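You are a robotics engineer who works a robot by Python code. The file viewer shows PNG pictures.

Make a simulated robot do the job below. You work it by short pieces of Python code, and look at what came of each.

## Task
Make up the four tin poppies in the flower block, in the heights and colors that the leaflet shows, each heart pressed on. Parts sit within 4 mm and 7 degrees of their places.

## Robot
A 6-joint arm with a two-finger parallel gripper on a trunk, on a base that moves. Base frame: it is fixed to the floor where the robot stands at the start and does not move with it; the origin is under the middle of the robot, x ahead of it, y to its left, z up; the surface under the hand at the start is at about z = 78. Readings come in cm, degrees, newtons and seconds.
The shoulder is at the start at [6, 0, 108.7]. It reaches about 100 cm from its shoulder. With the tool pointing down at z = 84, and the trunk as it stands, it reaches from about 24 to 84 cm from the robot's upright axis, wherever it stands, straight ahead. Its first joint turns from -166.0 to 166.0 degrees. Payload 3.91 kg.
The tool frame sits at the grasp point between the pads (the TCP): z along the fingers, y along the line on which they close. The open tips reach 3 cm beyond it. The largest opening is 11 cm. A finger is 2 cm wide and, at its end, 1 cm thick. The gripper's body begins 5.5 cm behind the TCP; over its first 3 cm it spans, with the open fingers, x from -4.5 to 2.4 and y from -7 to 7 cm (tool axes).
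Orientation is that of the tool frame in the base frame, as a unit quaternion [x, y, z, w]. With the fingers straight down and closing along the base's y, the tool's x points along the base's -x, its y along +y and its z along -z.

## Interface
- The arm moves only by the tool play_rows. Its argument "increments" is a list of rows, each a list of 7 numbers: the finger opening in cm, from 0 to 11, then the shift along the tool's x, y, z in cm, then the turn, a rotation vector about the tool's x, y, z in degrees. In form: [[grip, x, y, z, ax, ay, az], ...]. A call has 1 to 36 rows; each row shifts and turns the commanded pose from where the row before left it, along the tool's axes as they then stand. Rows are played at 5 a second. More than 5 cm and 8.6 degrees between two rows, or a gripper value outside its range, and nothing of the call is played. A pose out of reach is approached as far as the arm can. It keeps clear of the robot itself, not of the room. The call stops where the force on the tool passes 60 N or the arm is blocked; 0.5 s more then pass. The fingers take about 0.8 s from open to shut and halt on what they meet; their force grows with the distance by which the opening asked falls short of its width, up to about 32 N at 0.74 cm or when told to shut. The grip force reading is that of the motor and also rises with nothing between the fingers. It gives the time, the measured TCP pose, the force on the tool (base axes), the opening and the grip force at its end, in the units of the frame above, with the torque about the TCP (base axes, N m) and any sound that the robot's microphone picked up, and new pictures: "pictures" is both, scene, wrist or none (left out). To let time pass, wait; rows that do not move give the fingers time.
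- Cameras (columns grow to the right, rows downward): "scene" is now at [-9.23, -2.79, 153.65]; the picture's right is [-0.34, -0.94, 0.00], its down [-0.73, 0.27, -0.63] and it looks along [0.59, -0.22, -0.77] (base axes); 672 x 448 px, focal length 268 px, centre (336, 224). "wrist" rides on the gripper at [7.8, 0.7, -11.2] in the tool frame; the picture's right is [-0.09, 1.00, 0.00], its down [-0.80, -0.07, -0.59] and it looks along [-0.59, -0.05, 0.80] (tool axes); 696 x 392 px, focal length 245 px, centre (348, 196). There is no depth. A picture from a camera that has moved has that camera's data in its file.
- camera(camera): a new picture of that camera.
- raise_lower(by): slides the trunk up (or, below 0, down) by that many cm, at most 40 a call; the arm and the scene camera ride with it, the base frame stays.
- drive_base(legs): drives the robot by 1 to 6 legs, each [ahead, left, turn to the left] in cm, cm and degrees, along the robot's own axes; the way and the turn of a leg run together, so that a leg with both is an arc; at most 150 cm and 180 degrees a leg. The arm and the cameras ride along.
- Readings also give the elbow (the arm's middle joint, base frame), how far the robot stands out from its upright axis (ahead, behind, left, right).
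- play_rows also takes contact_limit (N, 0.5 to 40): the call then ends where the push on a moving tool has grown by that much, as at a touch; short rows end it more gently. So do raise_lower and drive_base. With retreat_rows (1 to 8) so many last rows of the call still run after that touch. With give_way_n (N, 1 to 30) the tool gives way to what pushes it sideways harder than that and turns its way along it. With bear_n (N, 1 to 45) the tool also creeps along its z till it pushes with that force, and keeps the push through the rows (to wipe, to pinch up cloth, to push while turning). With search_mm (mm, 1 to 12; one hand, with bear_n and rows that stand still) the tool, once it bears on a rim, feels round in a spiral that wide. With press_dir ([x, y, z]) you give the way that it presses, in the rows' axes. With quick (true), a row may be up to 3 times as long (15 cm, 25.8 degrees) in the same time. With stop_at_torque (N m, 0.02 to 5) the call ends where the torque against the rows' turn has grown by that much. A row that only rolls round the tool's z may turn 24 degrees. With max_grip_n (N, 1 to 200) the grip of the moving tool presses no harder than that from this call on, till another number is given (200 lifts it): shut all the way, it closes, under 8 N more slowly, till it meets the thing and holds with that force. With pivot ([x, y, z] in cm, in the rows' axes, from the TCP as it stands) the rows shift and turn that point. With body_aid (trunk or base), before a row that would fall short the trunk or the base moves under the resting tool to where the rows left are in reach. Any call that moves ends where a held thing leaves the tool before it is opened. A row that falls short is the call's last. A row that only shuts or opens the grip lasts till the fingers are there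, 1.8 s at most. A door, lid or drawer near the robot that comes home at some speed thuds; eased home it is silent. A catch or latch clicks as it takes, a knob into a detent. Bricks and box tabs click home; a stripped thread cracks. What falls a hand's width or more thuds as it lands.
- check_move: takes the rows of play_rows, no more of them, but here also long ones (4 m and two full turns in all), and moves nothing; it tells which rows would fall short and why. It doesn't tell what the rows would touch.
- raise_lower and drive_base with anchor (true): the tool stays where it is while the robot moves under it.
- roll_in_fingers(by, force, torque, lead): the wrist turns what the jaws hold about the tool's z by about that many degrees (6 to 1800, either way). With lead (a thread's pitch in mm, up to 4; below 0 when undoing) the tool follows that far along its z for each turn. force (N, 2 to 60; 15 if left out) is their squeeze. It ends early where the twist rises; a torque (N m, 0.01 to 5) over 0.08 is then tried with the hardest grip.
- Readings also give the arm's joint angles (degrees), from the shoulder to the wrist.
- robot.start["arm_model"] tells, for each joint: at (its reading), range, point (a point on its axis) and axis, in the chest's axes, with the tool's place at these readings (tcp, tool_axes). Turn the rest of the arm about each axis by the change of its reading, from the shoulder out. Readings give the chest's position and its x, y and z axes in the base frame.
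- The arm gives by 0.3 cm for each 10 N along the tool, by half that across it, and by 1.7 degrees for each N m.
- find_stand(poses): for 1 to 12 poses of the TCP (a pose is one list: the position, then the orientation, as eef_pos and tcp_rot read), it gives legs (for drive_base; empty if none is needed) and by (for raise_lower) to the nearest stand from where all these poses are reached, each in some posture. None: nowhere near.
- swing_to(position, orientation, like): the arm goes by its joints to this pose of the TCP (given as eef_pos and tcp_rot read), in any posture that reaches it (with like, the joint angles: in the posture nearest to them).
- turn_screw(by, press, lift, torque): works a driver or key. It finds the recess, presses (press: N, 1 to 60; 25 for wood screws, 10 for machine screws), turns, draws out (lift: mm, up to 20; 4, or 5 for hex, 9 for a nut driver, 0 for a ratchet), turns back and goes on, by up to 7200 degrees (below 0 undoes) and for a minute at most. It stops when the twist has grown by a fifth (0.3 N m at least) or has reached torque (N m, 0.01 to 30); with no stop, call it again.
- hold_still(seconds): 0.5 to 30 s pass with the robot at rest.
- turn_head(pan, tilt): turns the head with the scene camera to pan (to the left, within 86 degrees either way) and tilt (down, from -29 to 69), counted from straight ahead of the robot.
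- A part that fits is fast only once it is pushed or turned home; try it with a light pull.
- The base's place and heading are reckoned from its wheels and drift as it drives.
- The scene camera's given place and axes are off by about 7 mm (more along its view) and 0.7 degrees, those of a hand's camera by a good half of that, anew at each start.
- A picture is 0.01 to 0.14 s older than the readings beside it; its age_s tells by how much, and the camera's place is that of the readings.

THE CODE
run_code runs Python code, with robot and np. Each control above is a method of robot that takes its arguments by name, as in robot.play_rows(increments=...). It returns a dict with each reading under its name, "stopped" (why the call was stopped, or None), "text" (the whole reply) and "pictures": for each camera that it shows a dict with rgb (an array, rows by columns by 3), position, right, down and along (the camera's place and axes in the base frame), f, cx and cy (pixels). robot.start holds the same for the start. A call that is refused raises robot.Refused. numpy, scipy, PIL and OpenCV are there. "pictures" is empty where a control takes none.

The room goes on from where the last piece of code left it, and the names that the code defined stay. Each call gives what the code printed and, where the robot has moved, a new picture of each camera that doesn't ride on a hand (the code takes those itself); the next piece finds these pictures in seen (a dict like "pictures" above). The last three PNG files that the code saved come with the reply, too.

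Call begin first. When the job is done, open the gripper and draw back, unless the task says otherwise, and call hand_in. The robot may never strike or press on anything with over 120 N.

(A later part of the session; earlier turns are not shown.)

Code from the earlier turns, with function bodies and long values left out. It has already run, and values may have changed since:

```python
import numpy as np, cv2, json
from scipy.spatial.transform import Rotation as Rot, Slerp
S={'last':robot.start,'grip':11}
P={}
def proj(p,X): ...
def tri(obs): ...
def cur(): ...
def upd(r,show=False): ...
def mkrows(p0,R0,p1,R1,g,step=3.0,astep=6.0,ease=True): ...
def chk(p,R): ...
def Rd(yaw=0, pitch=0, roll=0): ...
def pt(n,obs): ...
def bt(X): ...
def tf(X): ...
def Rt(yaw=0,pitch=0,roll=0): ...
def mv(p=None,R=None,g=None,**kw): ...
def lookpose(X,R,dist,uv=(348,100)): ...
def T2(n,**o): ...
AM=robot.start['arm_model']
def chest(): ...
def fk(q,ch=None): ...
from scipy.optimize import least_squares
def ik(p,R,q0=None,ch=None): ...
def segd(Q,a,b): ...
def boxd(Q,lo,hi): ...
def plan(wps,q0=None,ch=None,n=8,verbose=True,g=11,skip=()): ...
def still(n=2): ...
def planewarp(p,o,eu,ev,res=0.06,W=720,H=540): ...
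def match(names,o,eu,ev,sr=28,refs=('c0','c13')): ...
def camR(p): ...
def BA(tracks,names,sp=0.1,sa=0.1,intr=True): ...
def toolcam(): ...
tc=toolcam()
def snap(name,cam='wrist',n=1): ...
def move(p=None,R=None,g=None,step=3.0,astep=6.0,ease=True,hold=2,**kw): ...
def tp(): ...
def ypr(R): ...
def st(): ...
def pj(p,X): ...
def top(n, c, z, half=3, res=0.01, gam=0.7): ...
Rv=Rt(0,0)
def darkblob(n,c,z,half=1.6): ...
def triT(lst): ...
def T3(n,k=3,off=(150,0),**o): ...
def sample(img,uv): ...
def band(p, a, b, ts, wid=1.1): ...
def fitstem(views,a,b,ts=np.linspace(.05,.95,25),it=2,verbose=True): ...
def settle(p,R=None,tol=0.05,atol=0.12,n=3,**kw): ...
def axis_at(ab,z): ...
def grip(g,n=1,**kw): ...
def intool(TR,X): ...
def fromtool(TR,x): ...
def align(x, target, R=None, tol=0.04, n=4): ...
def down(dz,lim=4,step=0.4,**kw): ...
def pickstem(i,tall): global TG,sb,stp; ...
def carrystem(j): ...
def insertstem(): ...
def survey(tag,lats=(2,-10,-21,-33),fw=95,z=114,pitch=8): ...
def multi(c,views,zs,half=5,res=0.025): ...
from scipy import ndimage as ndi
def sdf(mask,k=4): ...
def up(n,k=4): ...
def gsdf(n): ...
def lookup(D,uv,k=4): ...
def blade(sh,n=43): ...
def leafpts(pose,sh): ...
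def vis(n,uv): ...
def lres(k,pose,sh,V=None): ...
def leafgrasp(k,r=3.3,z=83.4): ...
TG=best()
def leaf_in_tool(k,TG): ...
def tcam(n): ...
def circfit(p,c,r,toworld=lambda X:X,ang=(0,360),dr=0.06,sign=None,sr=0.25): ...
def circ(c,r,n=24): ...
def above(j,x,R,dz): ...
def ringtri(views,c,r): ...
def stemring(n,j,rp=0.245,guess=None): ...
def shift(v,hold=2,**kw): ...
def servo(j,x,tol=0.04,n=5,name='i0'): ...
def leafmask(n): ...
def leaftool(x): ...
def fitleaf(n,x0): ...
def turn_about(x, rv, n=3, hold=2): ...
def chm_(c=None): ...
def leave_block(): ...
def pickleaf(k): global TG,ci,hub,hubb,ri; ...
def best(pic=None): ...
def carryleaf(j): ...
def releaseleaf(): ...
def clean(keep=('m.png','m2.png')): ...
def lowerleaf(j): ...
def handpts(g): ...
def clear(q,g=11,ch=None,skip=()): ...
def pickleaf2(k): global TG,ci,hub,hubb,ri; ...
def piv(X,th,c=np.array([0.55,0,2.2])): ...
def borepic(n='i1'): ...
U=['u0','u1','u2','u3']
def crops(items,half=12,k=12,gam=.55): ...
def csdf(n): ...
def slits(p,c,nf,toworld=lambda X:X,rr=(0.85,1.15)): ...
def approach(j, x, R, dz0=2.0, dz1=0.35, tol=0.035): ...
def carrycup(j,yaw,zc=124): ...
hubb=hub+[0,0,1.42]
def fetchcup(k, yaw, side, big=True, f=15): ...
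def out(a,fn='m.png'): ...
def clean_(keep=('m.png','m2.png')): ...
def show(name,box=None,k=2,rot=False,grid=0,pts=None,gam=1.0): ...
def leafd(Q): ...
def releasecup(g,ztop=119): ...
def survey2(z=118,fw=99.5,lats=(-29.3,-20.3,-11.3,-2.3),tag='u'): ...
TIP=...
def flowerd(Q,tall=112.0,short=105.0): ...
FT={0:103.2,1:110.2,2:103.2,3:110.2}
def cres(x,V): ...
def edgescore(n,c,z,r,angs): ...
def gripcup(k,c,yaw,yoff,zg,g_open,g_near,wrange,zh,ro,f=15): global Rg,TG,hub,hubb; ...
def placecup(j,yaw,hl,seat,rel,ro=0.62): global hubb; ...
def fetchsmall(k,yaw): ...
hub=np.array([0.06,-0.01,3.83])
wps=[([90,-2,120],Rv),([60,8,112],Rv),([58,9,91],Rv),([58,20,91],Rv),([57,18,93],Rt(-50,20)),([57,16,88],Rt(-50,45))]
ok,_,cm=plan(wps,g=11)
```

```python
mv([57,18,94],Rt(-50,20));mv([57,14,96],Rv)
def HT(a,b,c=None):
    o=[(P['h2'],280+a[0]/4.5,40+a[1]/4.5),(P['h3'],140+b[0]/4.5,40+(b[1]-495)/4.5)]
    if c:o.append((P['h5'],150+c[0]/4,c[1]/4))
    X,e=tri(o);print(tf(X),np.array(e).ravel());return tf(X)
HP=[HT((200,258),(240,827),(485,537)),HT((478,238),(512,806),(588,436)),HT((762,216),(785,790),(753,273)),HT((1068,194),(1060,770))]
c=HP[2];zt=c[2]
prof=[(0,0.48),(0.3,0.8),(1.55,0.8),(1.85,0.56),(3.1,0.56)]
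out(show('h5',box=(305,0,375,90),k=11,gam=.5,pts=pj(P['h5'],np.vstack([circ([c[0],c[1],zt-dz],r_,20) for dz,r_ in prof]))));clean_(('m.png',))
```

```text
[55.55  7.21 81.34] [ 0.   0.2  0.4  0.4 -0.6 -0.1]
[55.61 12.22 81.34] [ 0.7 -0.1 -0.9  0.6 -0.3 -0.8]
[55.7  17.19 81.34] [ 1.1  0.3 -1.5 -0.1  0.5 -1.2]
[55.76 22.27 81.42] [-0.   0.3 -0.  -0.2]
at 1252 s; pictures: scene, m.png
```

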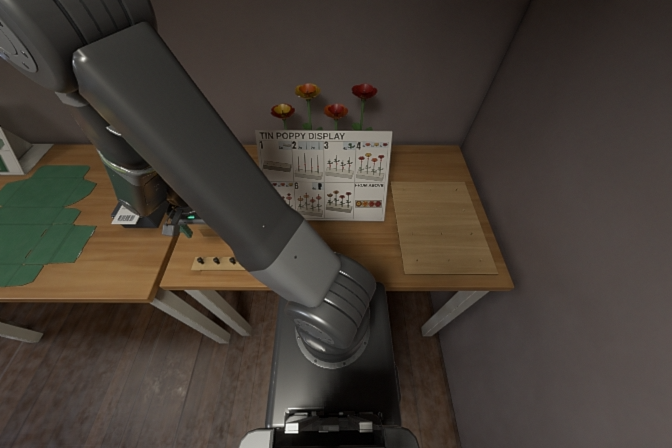

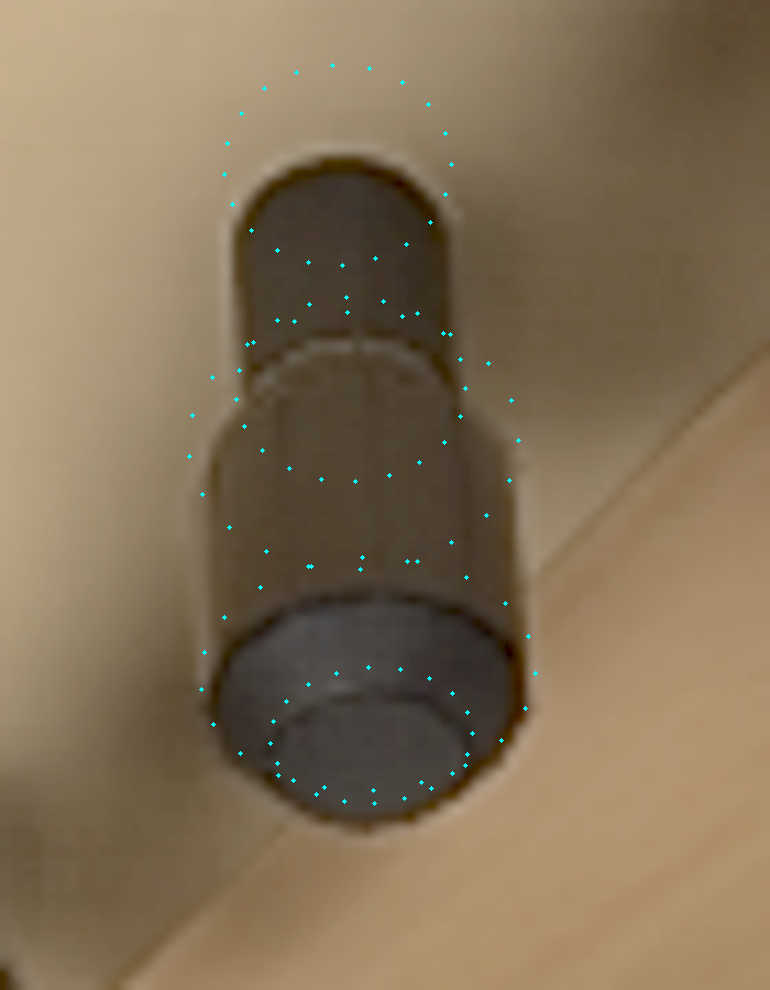

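```python
ZH=81.42;HL=2.78
def heartfit(p,c,toworld=lambda X:X,sgn=1,sr=0.24):
    a,r1=circfit(p,c,0.46,toworld,sr=sr);return a,r1
def pickheart(i):
    global hub,hubb,TG
    c=np.r_[HP[i][:2],ZH];g0=np.r_[c[:2],ZH-1.2+3]
    p=tp()
    if p[2]>105:mv([c[0]+4,c[1],112],Rv,g=3.0)
    mv(g0+[0,0,10],Rv,g=3.0);mv(g0+[0,0,3],Rv,step=1.5);snap('g0',n=3)
    X,r1=circfit(P['g0'],c,0.46,bt);print('top',X,r1,c)
    if np.linalg.norm(X-c)<0.25:c=(X*2+c)/3
    g0[:2]=c[:2]
    r=mv(g0,Rv,step=0.4,contact_limit=2.5)
    if r['stopped']:st();return False
    settle(g0,Rv,tol=0.06,atol=0.3,n=3);snap('g1',n=3)
    grip(2.0);grip(0,3,max_grip_n=7);still(2);grip(0,3,max_grip_n=200);st();snap('g2',n=2);TG=best()
    h0=intool(TG,c);ok=1.2<S['last']['opening']<1.7
    if ok:
        r=down(-1.2,6,0.15)
        if not r['stopped']:r=down(-3.0,4,0.4)
        st()
    snap('g3',n=4);co,r1=circfit(tcam('g3'),h0,0.46,sr=0.18);print(h0,co,r1);hub=co.copy();hubb=hub+[0,0,HL]
    pts=np.vstack([circ(hub,r1,12),circ(hub+[0,0,0.3],0.75,16),circ(hubb,0.52,16)[[0,1,2,14,15]]])
    out(np.hstack([show(n,box=(315,115,385,200),k=10,gam=0.5,pts=proj(tc,pts)) for n in('g1','g3')]))
    return ok
print(pickheart(0))
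```

```text
top [55.54  7.01 81.42] 0.5989590004461458 [55.55  7.21 81.42]
t 1264.2 tpos [55.63  7.13 83.27] ypr [ 0.01 -0.07  0.13] F [0.16 2.91 0.  ] T [ 0.12 -0.01 -0.02] open 1.43 gf 30.7 j [-58.8, 55.9, 0.0, 113.5, 0.8, 10.4, 58.3]
t 1268.5 tpos [55.56  7.2  87.45] ypr [ 0.   -0.1  -0.06] F [ 0.07 -0.19 -0.6 ] T [-0.02 -0.01  0.04] open 1.42 gf 31.5 j [-59.0, 48.9, 0.0, 114.6, 0.3, 16.5, 59.0]
[ 0.08 -0.06  1.85] [-0.1   0.06  1.85] 0.5282422723020883
True
at 1268 s; pictures: scene, m.png
```

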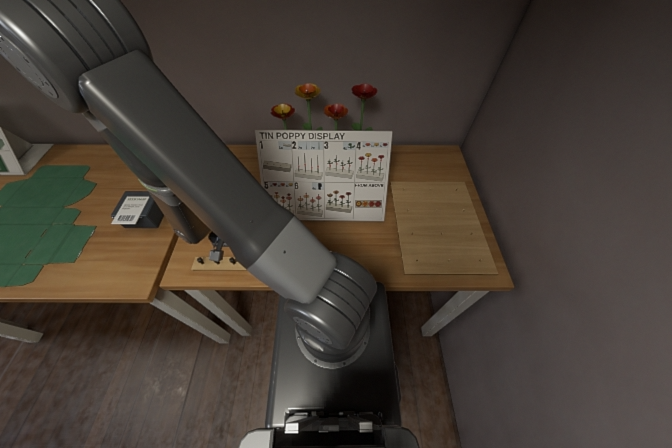

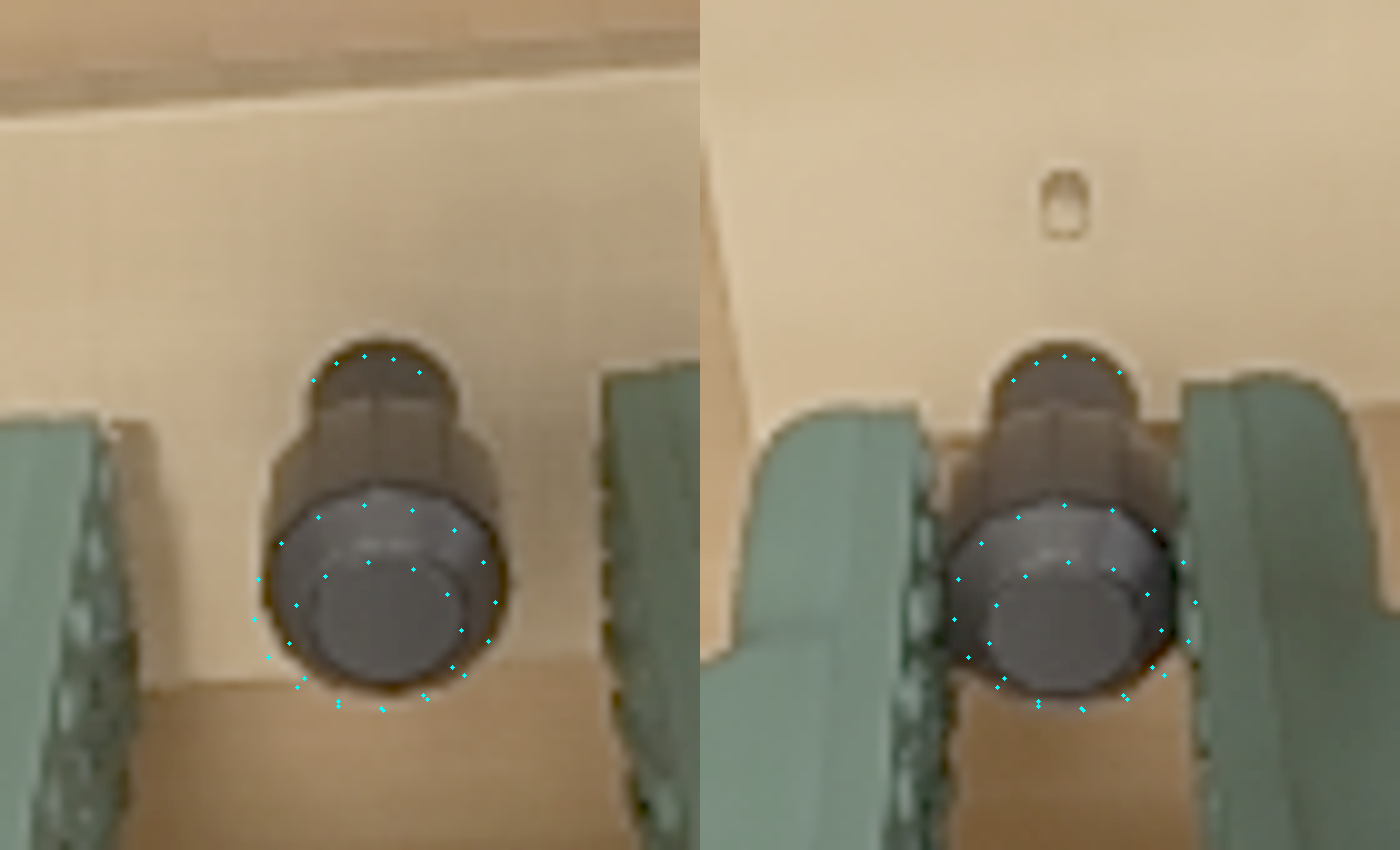

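```python
def dsdf(n,uv):
    a=cv2.GaussianBlur(up(n),(0,0),1.0)[...,0];u,v=int(uv[0]*4),int(uv[1]*4);w_=a[max(0,v-130):v+130,max(0,u-130):u+130]
    bg=np.percentile(w_,70);lo=np.percentile(a[v-25:v+25,u-25:u+25],40);return sdf(ndi.binary_fill_holes(a<(bg+lo)/2))
AN=np.linspace(0,2*np.pi,48,endpoint=False)
def heartmodel(pr):
    rt,h1,rh,h2,h3,rn,H=pr
    ring=lambda r,d:np.c_[r*np.cos(AN),r*np.sin(AN),np.full(48,d)]
    return np.vstack([ring(rt,0),ring(rh,h1),ring(rh,h2),ring(rn,h3)]),np.vstack([ring(rn,h3),ring(rn,H)])
def silsel(uvh,uvn):
    hh=cv2.convexHull(uvh.astype(np.float32),returnPoints=False)[:,0];hn=cv2.convexHull(uvn.astype(np.float32),returnPoints=False)[:,0]
    Hh=uvh[hh].astype(np.float32);Hn=uvn[hn].astype(np.float32)
    return [i for i in hh if cv2.pointPolygonTest(Hn,tuple(map(float,uvh[i])),True)<-0.7],[i for i in hn if cv2.pointPolygonTest(Hh,tuple(map(float,uvn[i])),True)<-0.7]
pr=np.array([0.46,0.3,0.75,1.45,1.65,0.52,2.78])
obs=[('h2',0),('h2',1),('h2',2),('h2',3),('h3',0),('h3',1),('h3',2),('h3',3),('h5',0),('h5',1),('h5',2),('g0',0),('g1',0)]
HC=np.array([[*h_[:2],ZH] for h_ in HP]);DS={o:dsdf(o[0],pj(P[o[0]],HC[o[1]]-[0,0,0.9])) for o in obs}
def huv(x,o,i):
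    A_,B_=heartmodel(x[:7]);c=np.r_[x[8+2*o[1]:10+2*o[1]],x[7]];d_=x[16+2*i:18+2*i]
    return pj(P[o[0]],c+A_*[1,1,-1])+d_,pj(P[o[0]],c+B_*[1,1,-1])+d_
x=np.r_[pr,ZH,HC[:,:2].ravel(),np.zeros(2*len(obs))]
for it in range(3):
    sel=[silsel(*huv(x,o,i)) for i,o in enumerate(obs)]
    def f(x):
        R_=[]
        for i,o in enumerate(obs):
            a,b=huv(x,o,i);R_.append(lookup(DS[o],np.vstack([a[sel[i][0]],b[sel[i][1]]])))
        return np.r_[np.concatenate(R_),x[16:]*0.8,(x[:7]-pr)*2]
    s_=least_squares(f,x,loss='cauchy',f_scale=0.4,diff_step=None,jac='3-point');x=s_.x
print(np.median(np.abs(s_.fun)),x[:8],x[8:16].reshape(4,2),x[16:].reshape(-1,2).ravel())
PR=x[:7].copy();ZH=x[7];HC=np.c_[x[8:16].reshape(4,2),np.full(4,ZH)];HL=PR[6]
def heart_in_hand(n,h0,free_tilt=True):
    D=dsdf(n,proj(tc,h0+[0,0,0.6]));A_,B_=heartmodel(PR)
    def uv(x):
        R_=Rot.from_euler('y',x[2],degrees=True);c=np.r_[x[:2],h0[2]+0.9];return proj(tc,c+R_.apply(A_-[0,0,.9])),proj(tc,c+R_.apply(B_-[0,0,.9]))
    x=np.r_[h0[:2],0.]
    for it in range(3):
        a,b=uv(x);sa,sb_=silsel(a,b);sa=[i for i in sa if abs(A_[i,1])<0.4]
        f=lambda x:np.r_[lookup(D,np.vstack([uv(x)[0][sa],uv(x)[1][sb_]])),0.05*x[2]]
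        s_=least_squares(f,x,loss='cauchy',f_scale=0.5,jac='3-point',diff_step=None);x=s_.x
    R_=Rot.from_euler('y',x[2],degrees=True);c=np.r_[x[:2],h0[2]+0.9]
    a,b=uv(x);return c+R_.apply([0,0,-.9]),c+R_.apply([0,0,HL-.9]),x[2],np.vstack([a[sa],b[sb_]]),np.median(np.abs(s_.fun))
h0=intool(TG,HC[0]);print(h0)
r1=heart_in_hand('g1',intool((P['g1']['T'],P['g1']['R']),HC[0]));r3=heart_in_hand('g3',h0);print(r1[:3],r1[4],r3[:3],r3[4])
out(np.hstack([show(n,box=(315,115,385,200),k=10,gam=0.5,pts=r_[3]) for n,r_ in(('g1',r1),('g3',r3))]))
```

```text
0.22278811037540436 [ 0.79  0.3   0.76  1.06  1.65  0.53  2.47 81.15] [[55.61  7.27]
 [55.69 12.18]
 [55.72 17.25]
 [55.79 22.25]] [-0.84  0.42  0.16  0.01 -0.55  0.45 -0.57  0.26 -0.02  0.35  0.83 -0.17
  0.33  0.2   0.19 -0.14 -0.33  1.15 -0.36  0.22 -0.9   1.05 -1.04 -0.07
  0.02 -0.35]
[0.01 0.14 2.12]
(array([0.03, 0.16, 2.15]), array([0.02, 0.16, 4.63]), np.float64(-0.41433351344990305)) 0.1109938956797123 (array([2.21, 0.03, 2.46]), array([0.26, 0.03, 3.99]), np.float64(-51.715895723424396)) 0.398595929145813
at 1268 s; pictures: m.png
```

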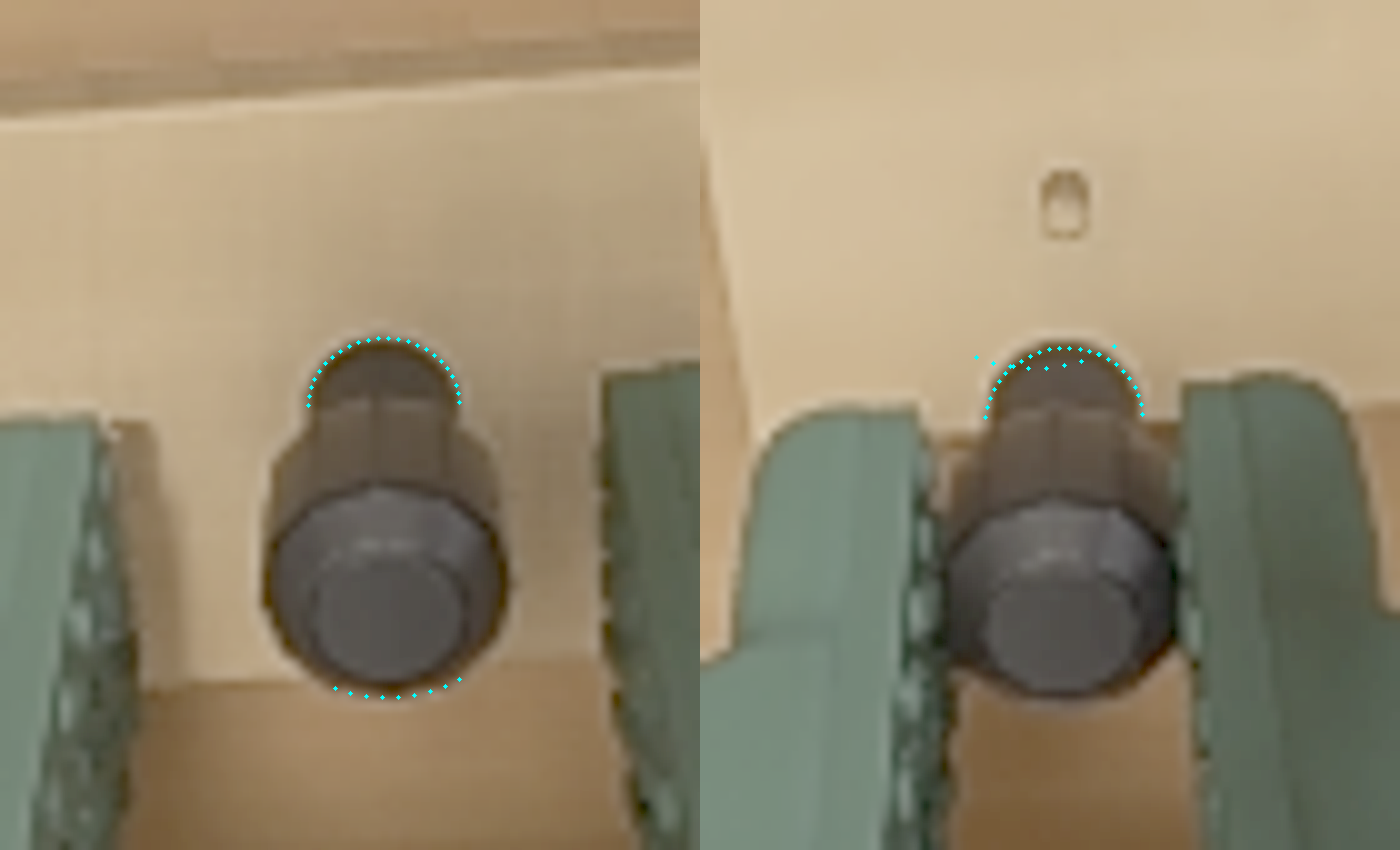

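```python
ZB=78.68;ZH=81.42;HL=ZH-ZB
def arcfit(n,c,r=0.53,span=75,a0=0,sr=0.25):
    a=np.radians(np.linspace(a0-span,a0+span,31));U_=np.c_[np.cos(a),np.sin(a),0*a];g=np.log(P[n]['rgb'][...,0].astype(np.float32)+5)
    def sc_(dx,dy):
        C=c+[dx,dy,0];return (sample(g,proj(tc,C+U_*(r+.05))[None])-sample(g,proj(tc,C+U_*(r-.05))[None])).mean()
    g_=np.arange(-sr,sr+.001,.02);_,dx,dy=max((sc_(dx,dy),dx,dy) for dx in g_ for dy in g_)
    g_=np.arange(-.02,.021,.005);_,dx,dy=max((sc_(dx+a_,dy+b_),dx+a_,dy+b_) for a_ in g_ for b_ in g_);return c+[dx,dy,0]
b1=intool((P['g1']['T'],P['g1']['R']),np.r_[HC[0][:2],ZB]);print(b1,arcfit('g1',b1))
hubb=arcfit('g3',intool(TG,np.r_[HC[0][:2],ZB]));print(hubb)
def carryheart(j):
    p=tp();t1=above(j,hubb,Rv,2.5);S['R']=Rv
    wps=[([p[0]+3,p[1],112],Rv),([75,0,121],Rv),([92,t1[1],121],Rv),([t1[0],t1[1],max(119,t1[2])],Rv),(t1,Rv)]
    ok,_,cm=plan(wps,g=1.5,skip=('table',))
    if not ok:return False
    for w_ in wps:mv(*w_)
    settle(t1,Rv,tol=0.1,atol=0.3,n=2);st();snap('i0',n=3);return True
if carryheart(0):
    TR=(P['i0']['T'],P['i0']['R'])
    out(show('i0',box=(310,95,390,200),k=9,gam=.5,pts=np.vstack([proj(tc,circ(hubb,0.53,16)[[0,1,2,14,15]]),pj(P['i0'],np.vstack([TIP[0],circ(TIP[0]-[0,0,0.85],0.63,16)]))])))
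```

```text
[0.   0.16 4.62] [0.02 0.15 4.62]
[0.02 0.02 4.59]
[ 58.56   7.2  112.  ] err 0.00 dq 6 q [-55.  17. 103.   0.  61.  55.] clear 9.3 rack
[ 75.  -0. 121.] err 0.00 dq 4 q [-32.  23.  79.   0.  79.  32.] clear 17.6 leaflet
[ 92.    -2.32 121.  ] err 0.00 dq 5 q [-21.  43.  47.   0.  90.  22.] clear 9.2 stems
[100.45  -2.32 119.  ] err 0.00 dq 4 q [-19.  57.  24.   0.  98.  19.] clear 5.9 stems
[100.45  -2.32 110.14] err 0.00 dq 2 q [-19.  59.  35.   0.  86.  19.] clear 2.3 stems
t 1281.5 tpos [100.5   -2.36 110.25] ypr [0.06 0.27 0.27] F [ 0.61 -0.53  0.2 ] T [0.01 0.01 0.01] open 1.42 gf 31.3 j [-18.9, 58.5, 0.0, 35.9, 0.2, 85.1, 19.1]
at 1282 s; pictures: scene, m.png
```

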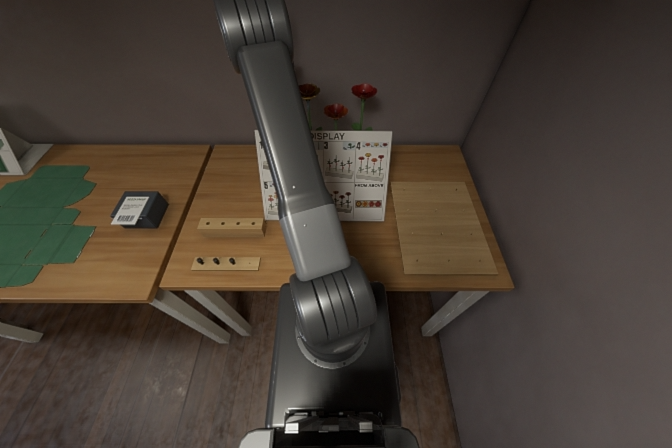

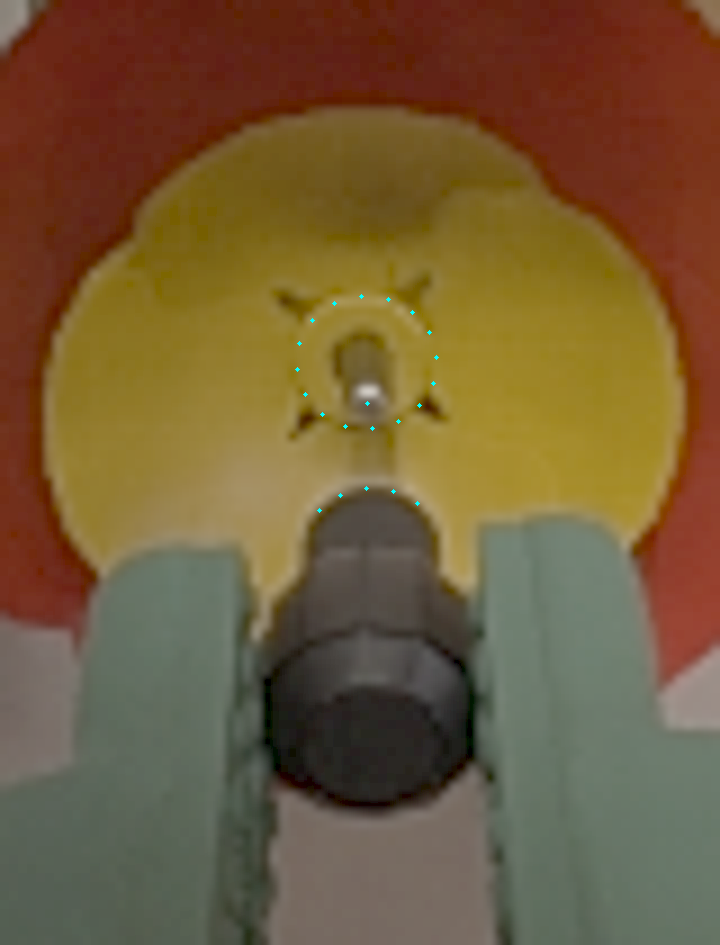

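```python
e=approach(0,hubb,Rv,dz0=2.5);r=down(1.4,3,0.06);print(r['text']);still();st();print(fromtool(best(),hubb));snap('i1',n=3)
out(show('i1',box=(310,95,390,200),k=9,gam=.5,pts=proj(tc,circ(hubb,0.53,16)[[0,1,2,14,15]])))
```

```text
approach 13 [-0.01 -0.08 -0.37]
t: 1296.5
eef_pos: [94.3, -34.86, 106.71]
tcp_rot: [0.166, 0.986, 0.0, 0.004]
force: [-0.7, -0.9, 2.3]
torque: [-0.07, 0.03, 0.02]
opening: 1.42
gripper_force: 31.2
joint angles: [-19.1, 60.0, 0.0, 38.7, 0.0, 80.8, 19.3]
elbow: [58.84, -28.81, 137.68]
joints allow a turn about the tool's z of: [150.0, -190.0]
trunk travel left (down, up): [-53.5, 0.5]
robot x, y, heading: [18.63, -26.92, -18.7]
stands out: [78.7, 28.0, 28.0, 28.0]
chest position: [18.89, -26.87, 111.9]
chest axes: [[0.9471, -0.3209, -0.0018], [0.3209, 0.9471, -0.0007], [0.0019, 0.0001, 1.0]]
head pan, tilt: [0.0, 55.0]
heard: snap
t 1297.0 tpos [100.47  -2.21 106.73] ypr [0.05 0.36 0.11] F [-0.49 -1.33  2.1 ] T [-0.07 -0.04  0.  ] open 1.42 gf 31.0 j [-19.1, 60.0, 0.0, 38.7, 0.0, 80.8, 19.3]
[100.47  -2.18 102.14]
at 1297 s; pictures: scene, m.png
```

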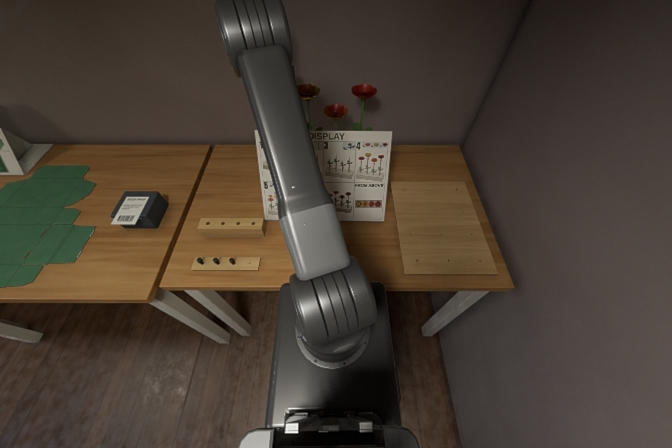

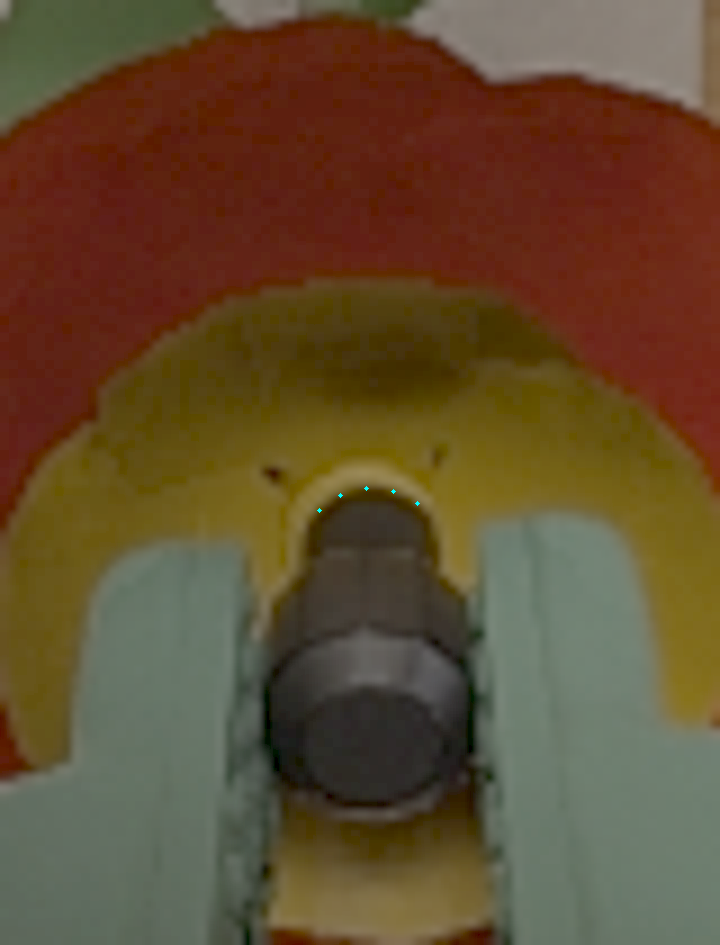

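```python
def heard(r):return [l for l in r['text'].split('\n') if l.startswith('heard')]
shift([0,-0.08,0]);r=down(0.7,10,0.05);print(heard(r));st();print(fromtool(best(),hubb));snap('i1',n=3)
r=down(-0.4,5,0.05);print(heard(r));still();st();print(fromtool(best(),hubb));snap('i2',n=3)
r=down(0.8,6,0.05);print(heard(r));st();print(fromtool(best(),hubb))
pts=proj(tc,circ(hubb,0.53,16)[[0,1,2,14,15]])
out(np.hstack([show(n,box=(310,95,390,200),k=8,gam=.5,pts=pts) for n in('i1','i2')]))
```

```text
STOPPED: stopped in row 13: the force on the tool changed by as much as was asked; the commanded pose now lies on the row's line, as far along as the tool got
[]
t 1300.8 tpos [100.46  -2.35 106.68] ypr [-0.01  0.47  0.16] F [ 0.22 -0.35 -0.5 ] T [-0.08 -0.12  0.02] open 1.42 gf 31.5 j [-19.0, 59.9, 0.0, 39.0, 0.0, 80.5, 19.3]
[100.48  -2.32 102.09]
[]
t 1303.2 tpos [100.46  -2.4  106.98] ypr [0.06 0.33 0.22] F [ 1.18 -0.65 -0.8 ] T [ 0.01 -0.04  0.03] open 1.42 gf 31.3 j [-18.9, 59.8, 0.0, 38.7, 0.1, 81.0, 19.1]
[100.47  -2.36 102.39]
STOPPED: stopped in row 14: the force on the tool changed by as much as was asked; the commanded pose now lies on the row's line, as far along as the tool got
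[]
t 1306.5 tpos [100.49  -2.38 106.67] ypr [0.06 0.34 0.21] F [ 1.11 -0.78  0.1 ] T [-0.05 -0.08 -0.01] open 1.42 gf 31.4 j [-18.9, 60.0, 0.0, 38.8, 0.1, 80.7, 19.1]
[100.5   -2.35 102.08]
at 1306 s; pictures: scene, m.png
```

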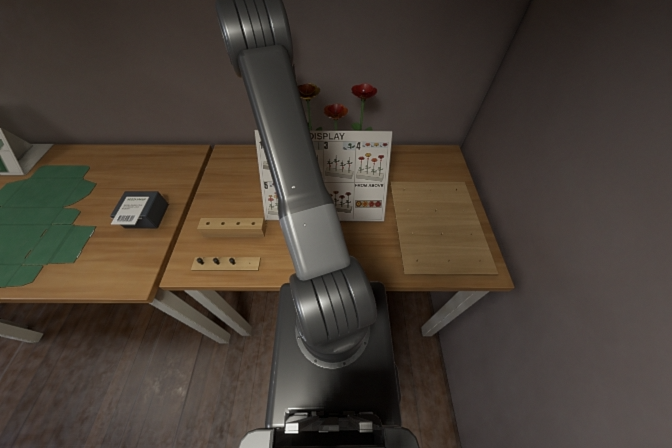

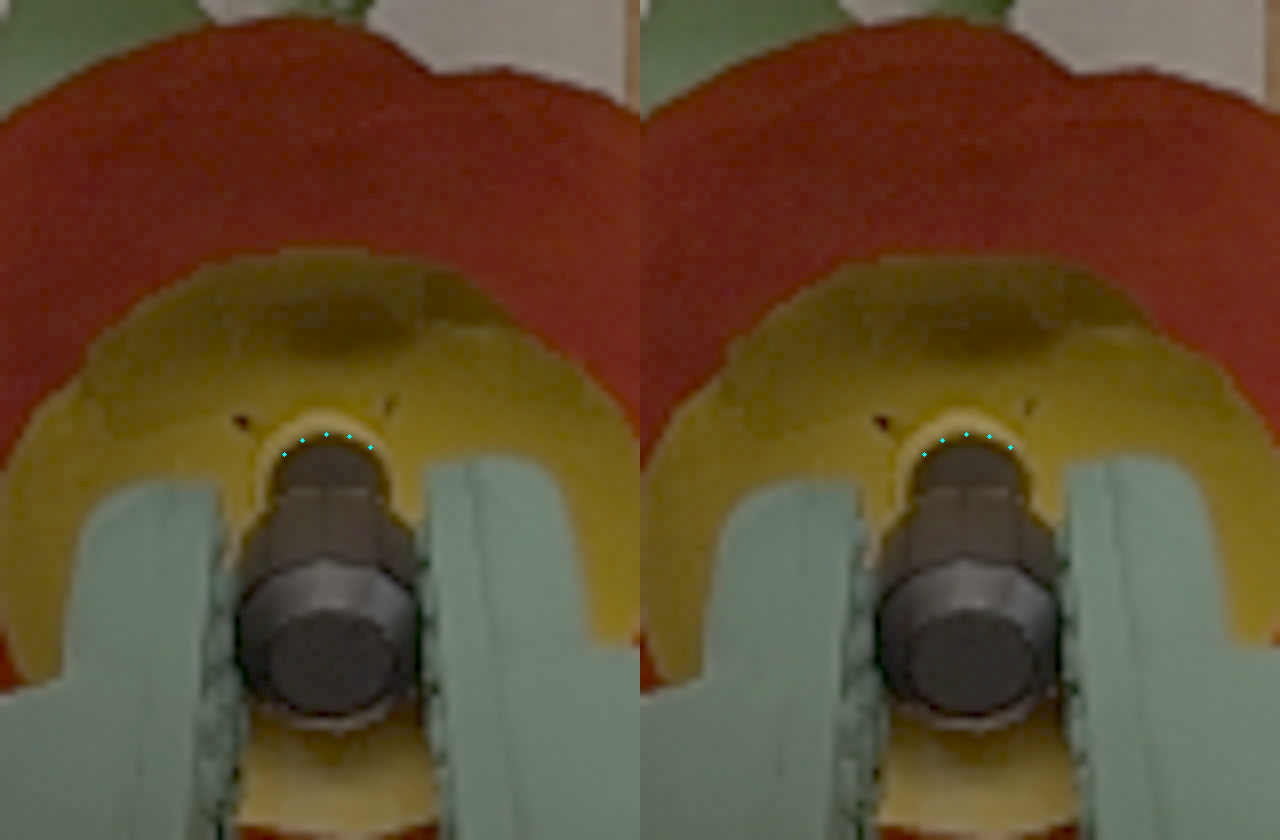

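```python
def releaseheart():
    grip(2.3,3);still(2);snap('i1',n=2)
    p=tp();down(-2,3,0.4);down(-(119.5-p[2]-2),4,0.8);st();snap('i2',n=2)
    out(np.hstack([show('i1',box=(280,80,420,220),k=4,gam=0.55),show('i2',box=(210,30,490,217),k=3,gam=0.55)[:560]]),'m2.png')
def pickheart(i):
    global hubb,TG
    c=np.r_[HC[i][:2],ZB];g0=np.r_[c[:2],ZH-1.2+3]
    p=tp();mv([92,p[1],121],Rv,g=3.0);mv([c[0]+4,c[1],112],Rv)
    mv(g0+[0,0,10],Rv);mv(g0+[0,0,3],Rv,step=1.5)
    r=mv(g0,Rv,step=0.4,contact_limit=2.5)
    if r['stopped']:st();return False
    for it in range(4):
        p=snap('g1',n=3);TR=(p['T'],p['R']);b=arcfit('g1',intool(TR,c));print('in tool',b)
        if np.abs(b[:2]-[0,0.02]).max()<0.06 or it==3:break
        shift(tf(TR[1].apply([b[0],b[1]-0.02,0]))*[.8,.8,0])
    c=fromtool(TR,b);c[2]=ZB
    grip(2.0);grip(0,3,max_grip_n=7);still(2);grip(0,3,max_grip_n=200);st();TG=best()
    ok=1.2<S['last']['opening']<1.7
    if ok:
        r=down(-1.2,6,0.15)
        if not r['stopped']:r=down(-3.0,4,0.4)
    snap('g3',n=4);hubb=arcfit('g3',intool(TG,c));print(hubb)
    pts=proj(tc,circ(hubb,0.53,16)[[0,1,2,14,15]])
    S['pic']=np.hstack([show(n,box=(322,130,380,200),k=7,gam=0.5,pts=pts) for n in('g1','g3')]);out(S['pic'])
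    return ok
def checkpic(j):
    b=show('i0',box=(315,110,385,180),k=7,gam=.45,pts=np.vstack([proj(tc,circ(hubb,0.53,16)[[0,1,2,14,15]]),pj(P['i0'],np.vstack([TIP[j],circ(TIP[j]-[0,0,0.87],0.63,16)]))]))
    out(np.hstack([S['pic'],b]))
releaseheart();FT[0]=105
if pickheart(1) and carryheart(2):checkpic(2)
```

```text
Traceback (most recent call last):
  File "code107", line 3, in releaseheart
    grip(2.3,3);still(2);snap('i1',n=2)
                         ~~~~^^^^^^^^^^
  File "code25", line 19, in snap
    T,R=best(p);p['raw']=(p['position'],camR(p));p['T']=T;p['R']=R;M=(R*CR).as_matrix()
        ~~~~^^^
  File "code55", line 3, in best
    a,b=fk(S['last']['joint angles'],chm_())[:2];a=a-FKB[:3];b=Rot.from_rotvec(-np.radians(FKB[3:]))*b
        ~~^^^^^^^^^^^^^^^^^^^^^^^^^^^^^^^^^^
  File "code14", line 12, in fk
    J.append(M@pts[i]+t);A.append(M@axs[i])
             ~^~~~~~~
ValueError: matmul: Input operand 1 has a mismatch in its core dimension 0, with gufunc signature (n?,k),(k,m?)->(n?,m?) (size 2 is different from 3)
at 1308 s; pictures: scene
```

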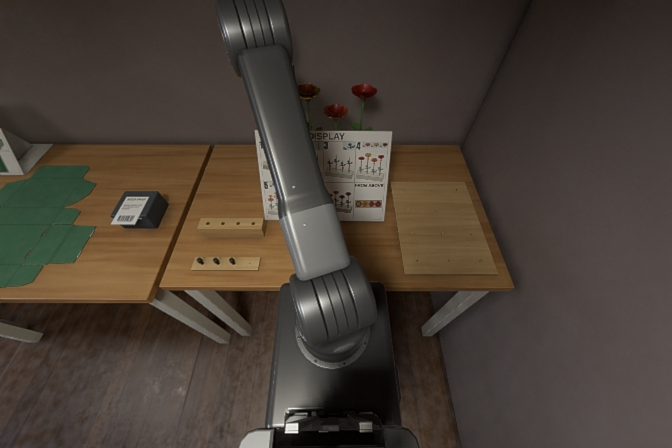

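```python
pts=np.array(AM['point']);st()
releaseheart();FT[0]=105
if pickheart(1) and carryheart(2):checkpic(2)
```

```text
t 1308.1 tpos [100.43  -2.3  106.71] ypr [0.07 0.32 0.2 ] F [ 0.13 -0.06  0.2 ] T [ 0.    0.   -0.03] open 2.27 gf 0.0 j [-19.0, 59.9, 0.0, 38.9, 0.1, 80.7, 19.2]
t 1315.5 tpos [100.38  -2.3  119.44] ypr [0.09 0.32 0.2 ] F [0.75 1.21 0.2 ] T [ 0.01  0.01 -0.03] open 2.27 gf 0.1 j [-19.0, 56.5, 0.0, 25.2, 0.1, 97.8, 19.2]
in tool [-0.02  0.03  4.52]
t 1332.6 tpos [55.63 12.19 83.18] ypr [-0.43  0.21  0.03] F [-0.04  0.41 -0.1 ] T [-0.01  0.01  0.02] open 1.47 gf 32.0 j [-62.8, 56.7, 0.0, 107.3, -0.6, 15.8, 64.1]
[-0.   -0.01  4.5 ]
[ 58.6   12.14 112.  ] err 0.00 dq 5 q [-59.  21.  97.   0.  62.  59.] clear 9.3 rack
[ 75.  -0. 121.] err 0.00 dq 4 q [-32.  23.  78.   0.  79.  32.] clear 17.6 leaflet
[ 92.   -20.33 121.  ] err 0.00 dq 5 q [-5. 40. 53.  0. 87.  5.] clear 9.2 stems
[100.29 -20.33 119.  ] err 0.00 dq 3 q [-4. 53. 32.  0. 95.  4.] clear 5.9 stems
[100.29 -20.33 110.05] err 0.00 dq 2 q [-4. 56. 42.  0. 83.  4.] clear 2.4 stems
t 1349.4 tpos [100.24 -20.28 109.99] ypr [ 0.19  0.1  -0.09] F [ 0.06  0.13 -0.4 ] T [-0.    0.01  0.02] open 1.47 gf 31.3 j [-4.4, 55.1, 0.0, 43.0, -0.1, 81.7, 4.5]
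at 1349 s; pictures: scene, m2.png, m.png
```

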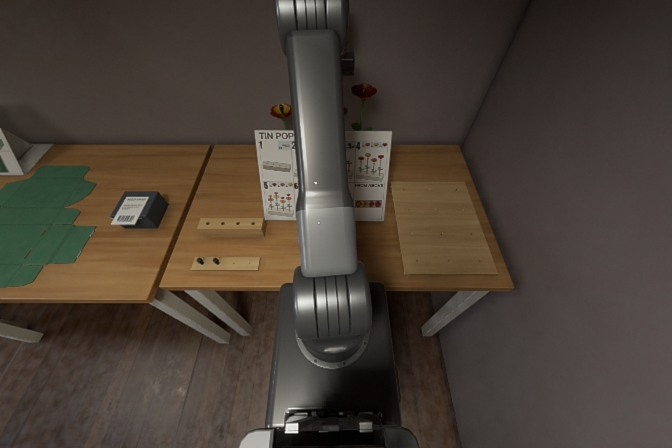

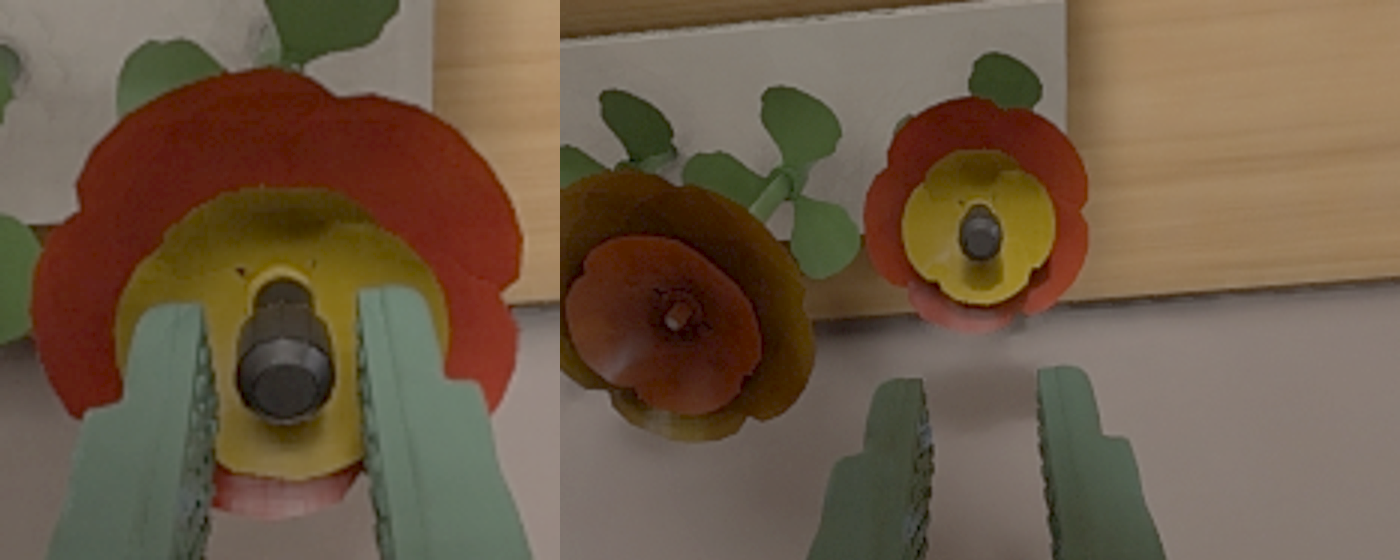

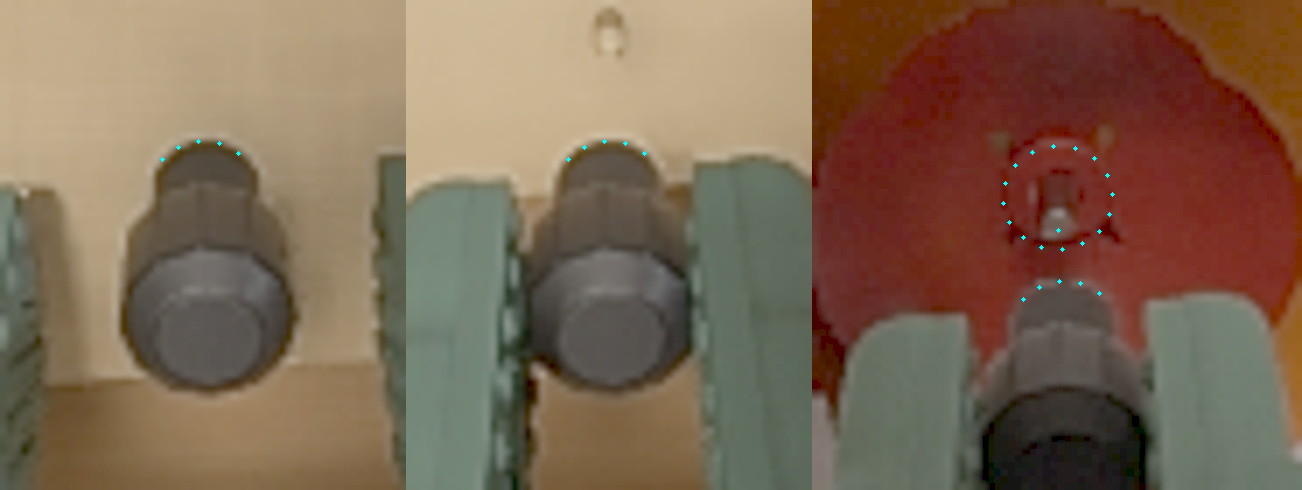

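```python
def pressheart(j):
    e=approach(j,hubb,Rv,dz0=2.5,tol=0.045);H=[]
    r=down(1.5,3,0.06);H+=heard(r);still();st();z=fromtool(best(),hubb);print(z,H)
    if z[2]>TIP[j][2]-0.4:
        snap('i1',n=3);out(show('i1',box=(310,95,390,200),k=8,gam=.45));return False
    r=down(0.8,10,0.05);H+=heard(r);z=fromtool(best(),hubb);print(z,H);snap('i1',n=3)
    r=down(-0.4,5,0.05);H+=heard(r);still();print(fromtool(best(),hubb));snap('i2',n=3)
    r=down(0.8,6,0.05);H+=heard(r);st();print(fromtool(best(),hubb),H)
    q_=proj(tc,circ(hubb,0.53,16)[[0,1,2,14,15]])
    out(np.hstack([show(n,box=(310,90,390,195),k=6,gam=.45,pts=q_) for n in('i1','i2')]))
    return len(H)>0
TIP[2]+=[-0.04,0,-0.08];clean_(())
ok=pressheart(2);print(ok)
if ok:releaseheart();FT[2]=105
```

```text
approach 6 [-0.01 -0.04 -0.42]
STOPPED: stopped in row 25: the force on the tool changed by as much as was asked; the commanded pose now lies on the row's line, as far along as the tool got
t 1359.7 tpos [100.32 -20.39 106.61] ypr [ 0.2   0.09 -0.07] F [-0.29  0.53  0.1 ] T [ 0.04 -0.01  0.  ] open 1.47 gf 31.8 j [-4.3, 56.8, 0.0, 45.3, -0.1, 77.7, 4.4]
[100.33 -20.4  102.11] ['heard: snap']
STOPPED: stopped in row 13: the force on the tool changed by as much as was asked; the commanded pose now lies on the row's line, as far along as the tool got
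[100.4  -20.4  102.11] ['heard: snap']
[100.31 -20.39 102.45]
STOPPED: stopped in row 14: the force on the tool changed by as much as was asked; the commanded pose now lies on the row's line, as far along as the tool got
t 1368.4 tpos [100.32 -20.29 106.69] ypr [ 0.2   0.09 -0.09] F [0.59 0.73 0.  ] T [-0.    0.06 -0.02] open 1.47 gf 31.5 j [-4.4, 56.8, 0.0, 45.2, -0.1, 77.8, 4.5]
[100.33 -20.31 102.19] ['heard: snap']
True
t 1376.1 tpos [100.33 -20.4  119.46] ypr [ 0.17  0.1  -0.09] F [0.22 0.29 0.2 ] T [0.   0.02 0.04] open 2.25 gf 0.1 j [-4.3, 52.6, 0.0, 32.5, -0.1, 94.7, 4.4]
at 1376 s; pictures: scene, m.png, m2.png
```

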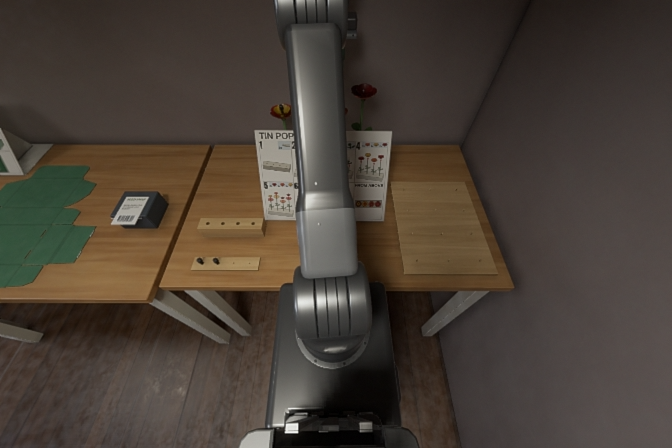

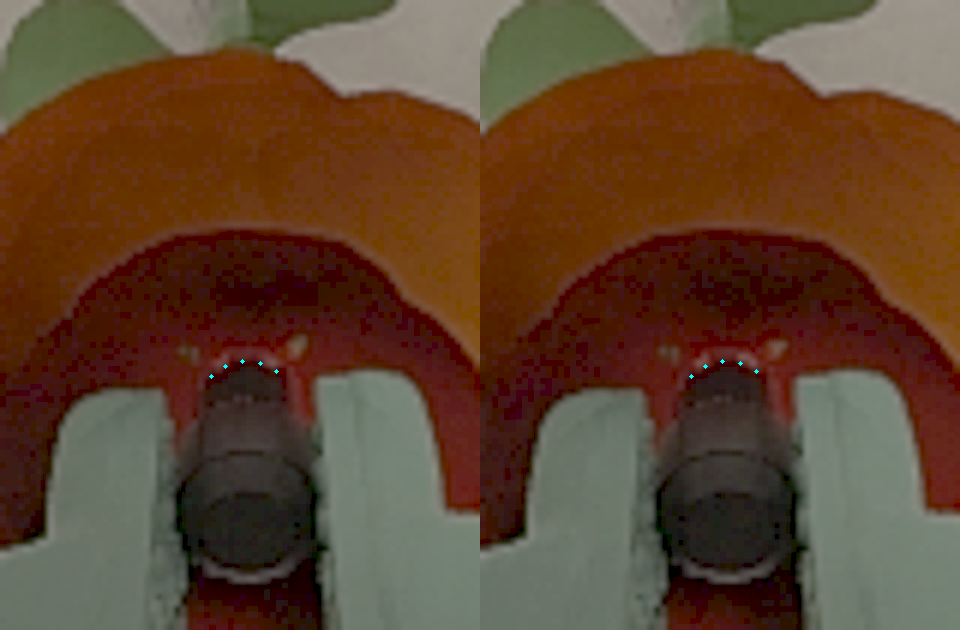

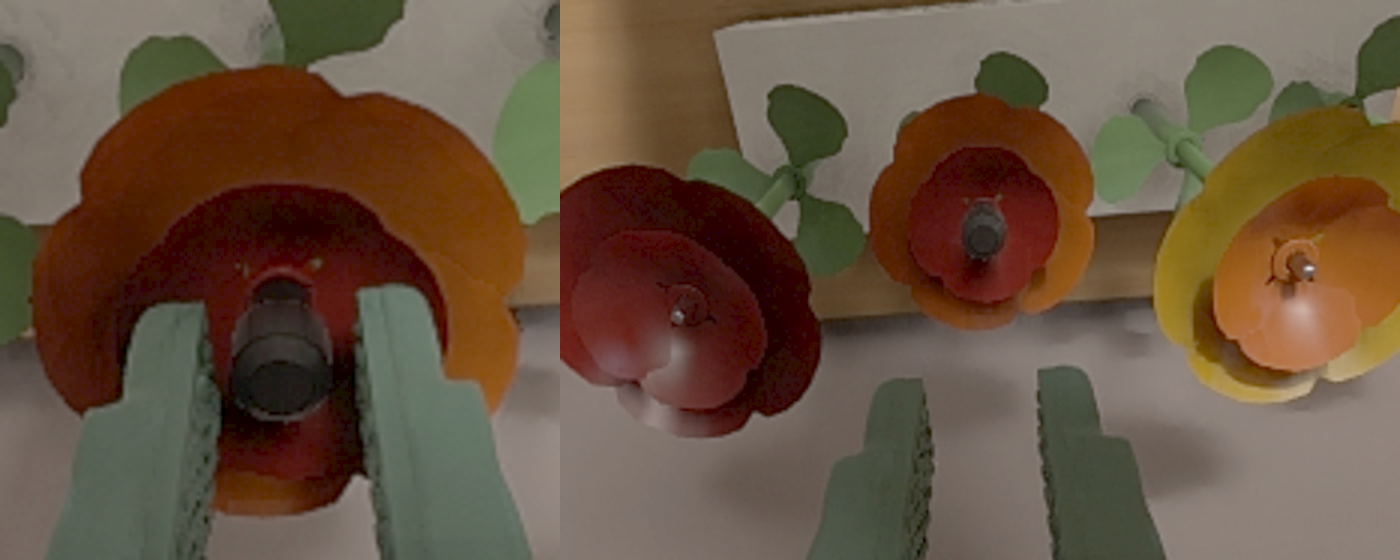

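```python
clean_(())
if pickheart(2) and carryheart(1):checkpic(1)
```

```text
in tool [ 0.06 -0.06  4.42]
in tool [0.07 0.07 4.49]
in tool [ 0.01 -0.02  4.4 ]
t 1395.1 tpos [55.76 17.23 83.08] ypr [-0.2  -0.12 -0.29] F [-0.23  0.66  1.3 ] T [ 0.03 -0.01  0.03] open 1.47 gf 32.0 j [-65.6, 58.1, 0.0, 99.7, 0.1, 22.4, 66.0]
[-0.02 -0.01  4.4 ]
[ 58.7   17.28 112.  ] err 0.00 dq 5 q [-62.  26.  90.   0.  64.  62.] clear 9.3 rack
[ 75.  -0. 121.] err 0.00 dq 4 q [-32.  23.  78.   0.  79.  32.] clear 17.6 leaflet
[ 92.  -11.3 121. ] err 0.00 dq 4 q [-13.  41.  51.   0.  88.  14.] clear 7.7 stems
[100.28 -11.3  119.  ] err 0.00 dq 3 q [-12.  54.  30.   0.  95.  12.] clear 5.0 stems
[100.28 -11.3  116.95] err 0.00 dq 0 q [-12.  55.  33.   0.  92.  12.] clear 3.0 stems
t 1412.0 tpos [100.33 -11.27 116.98] ypr [ 0.36 -0.22 -0.15] F [ 0.22 -0.35 -0.4 ] T [0. 0. 0.] open 1.47 gf 31.8 j [-11.9, 54.0, 0.0, 33.8, -0.1, 92.3, 11.8]
at 1412 s; pictures: scene, m.png
```

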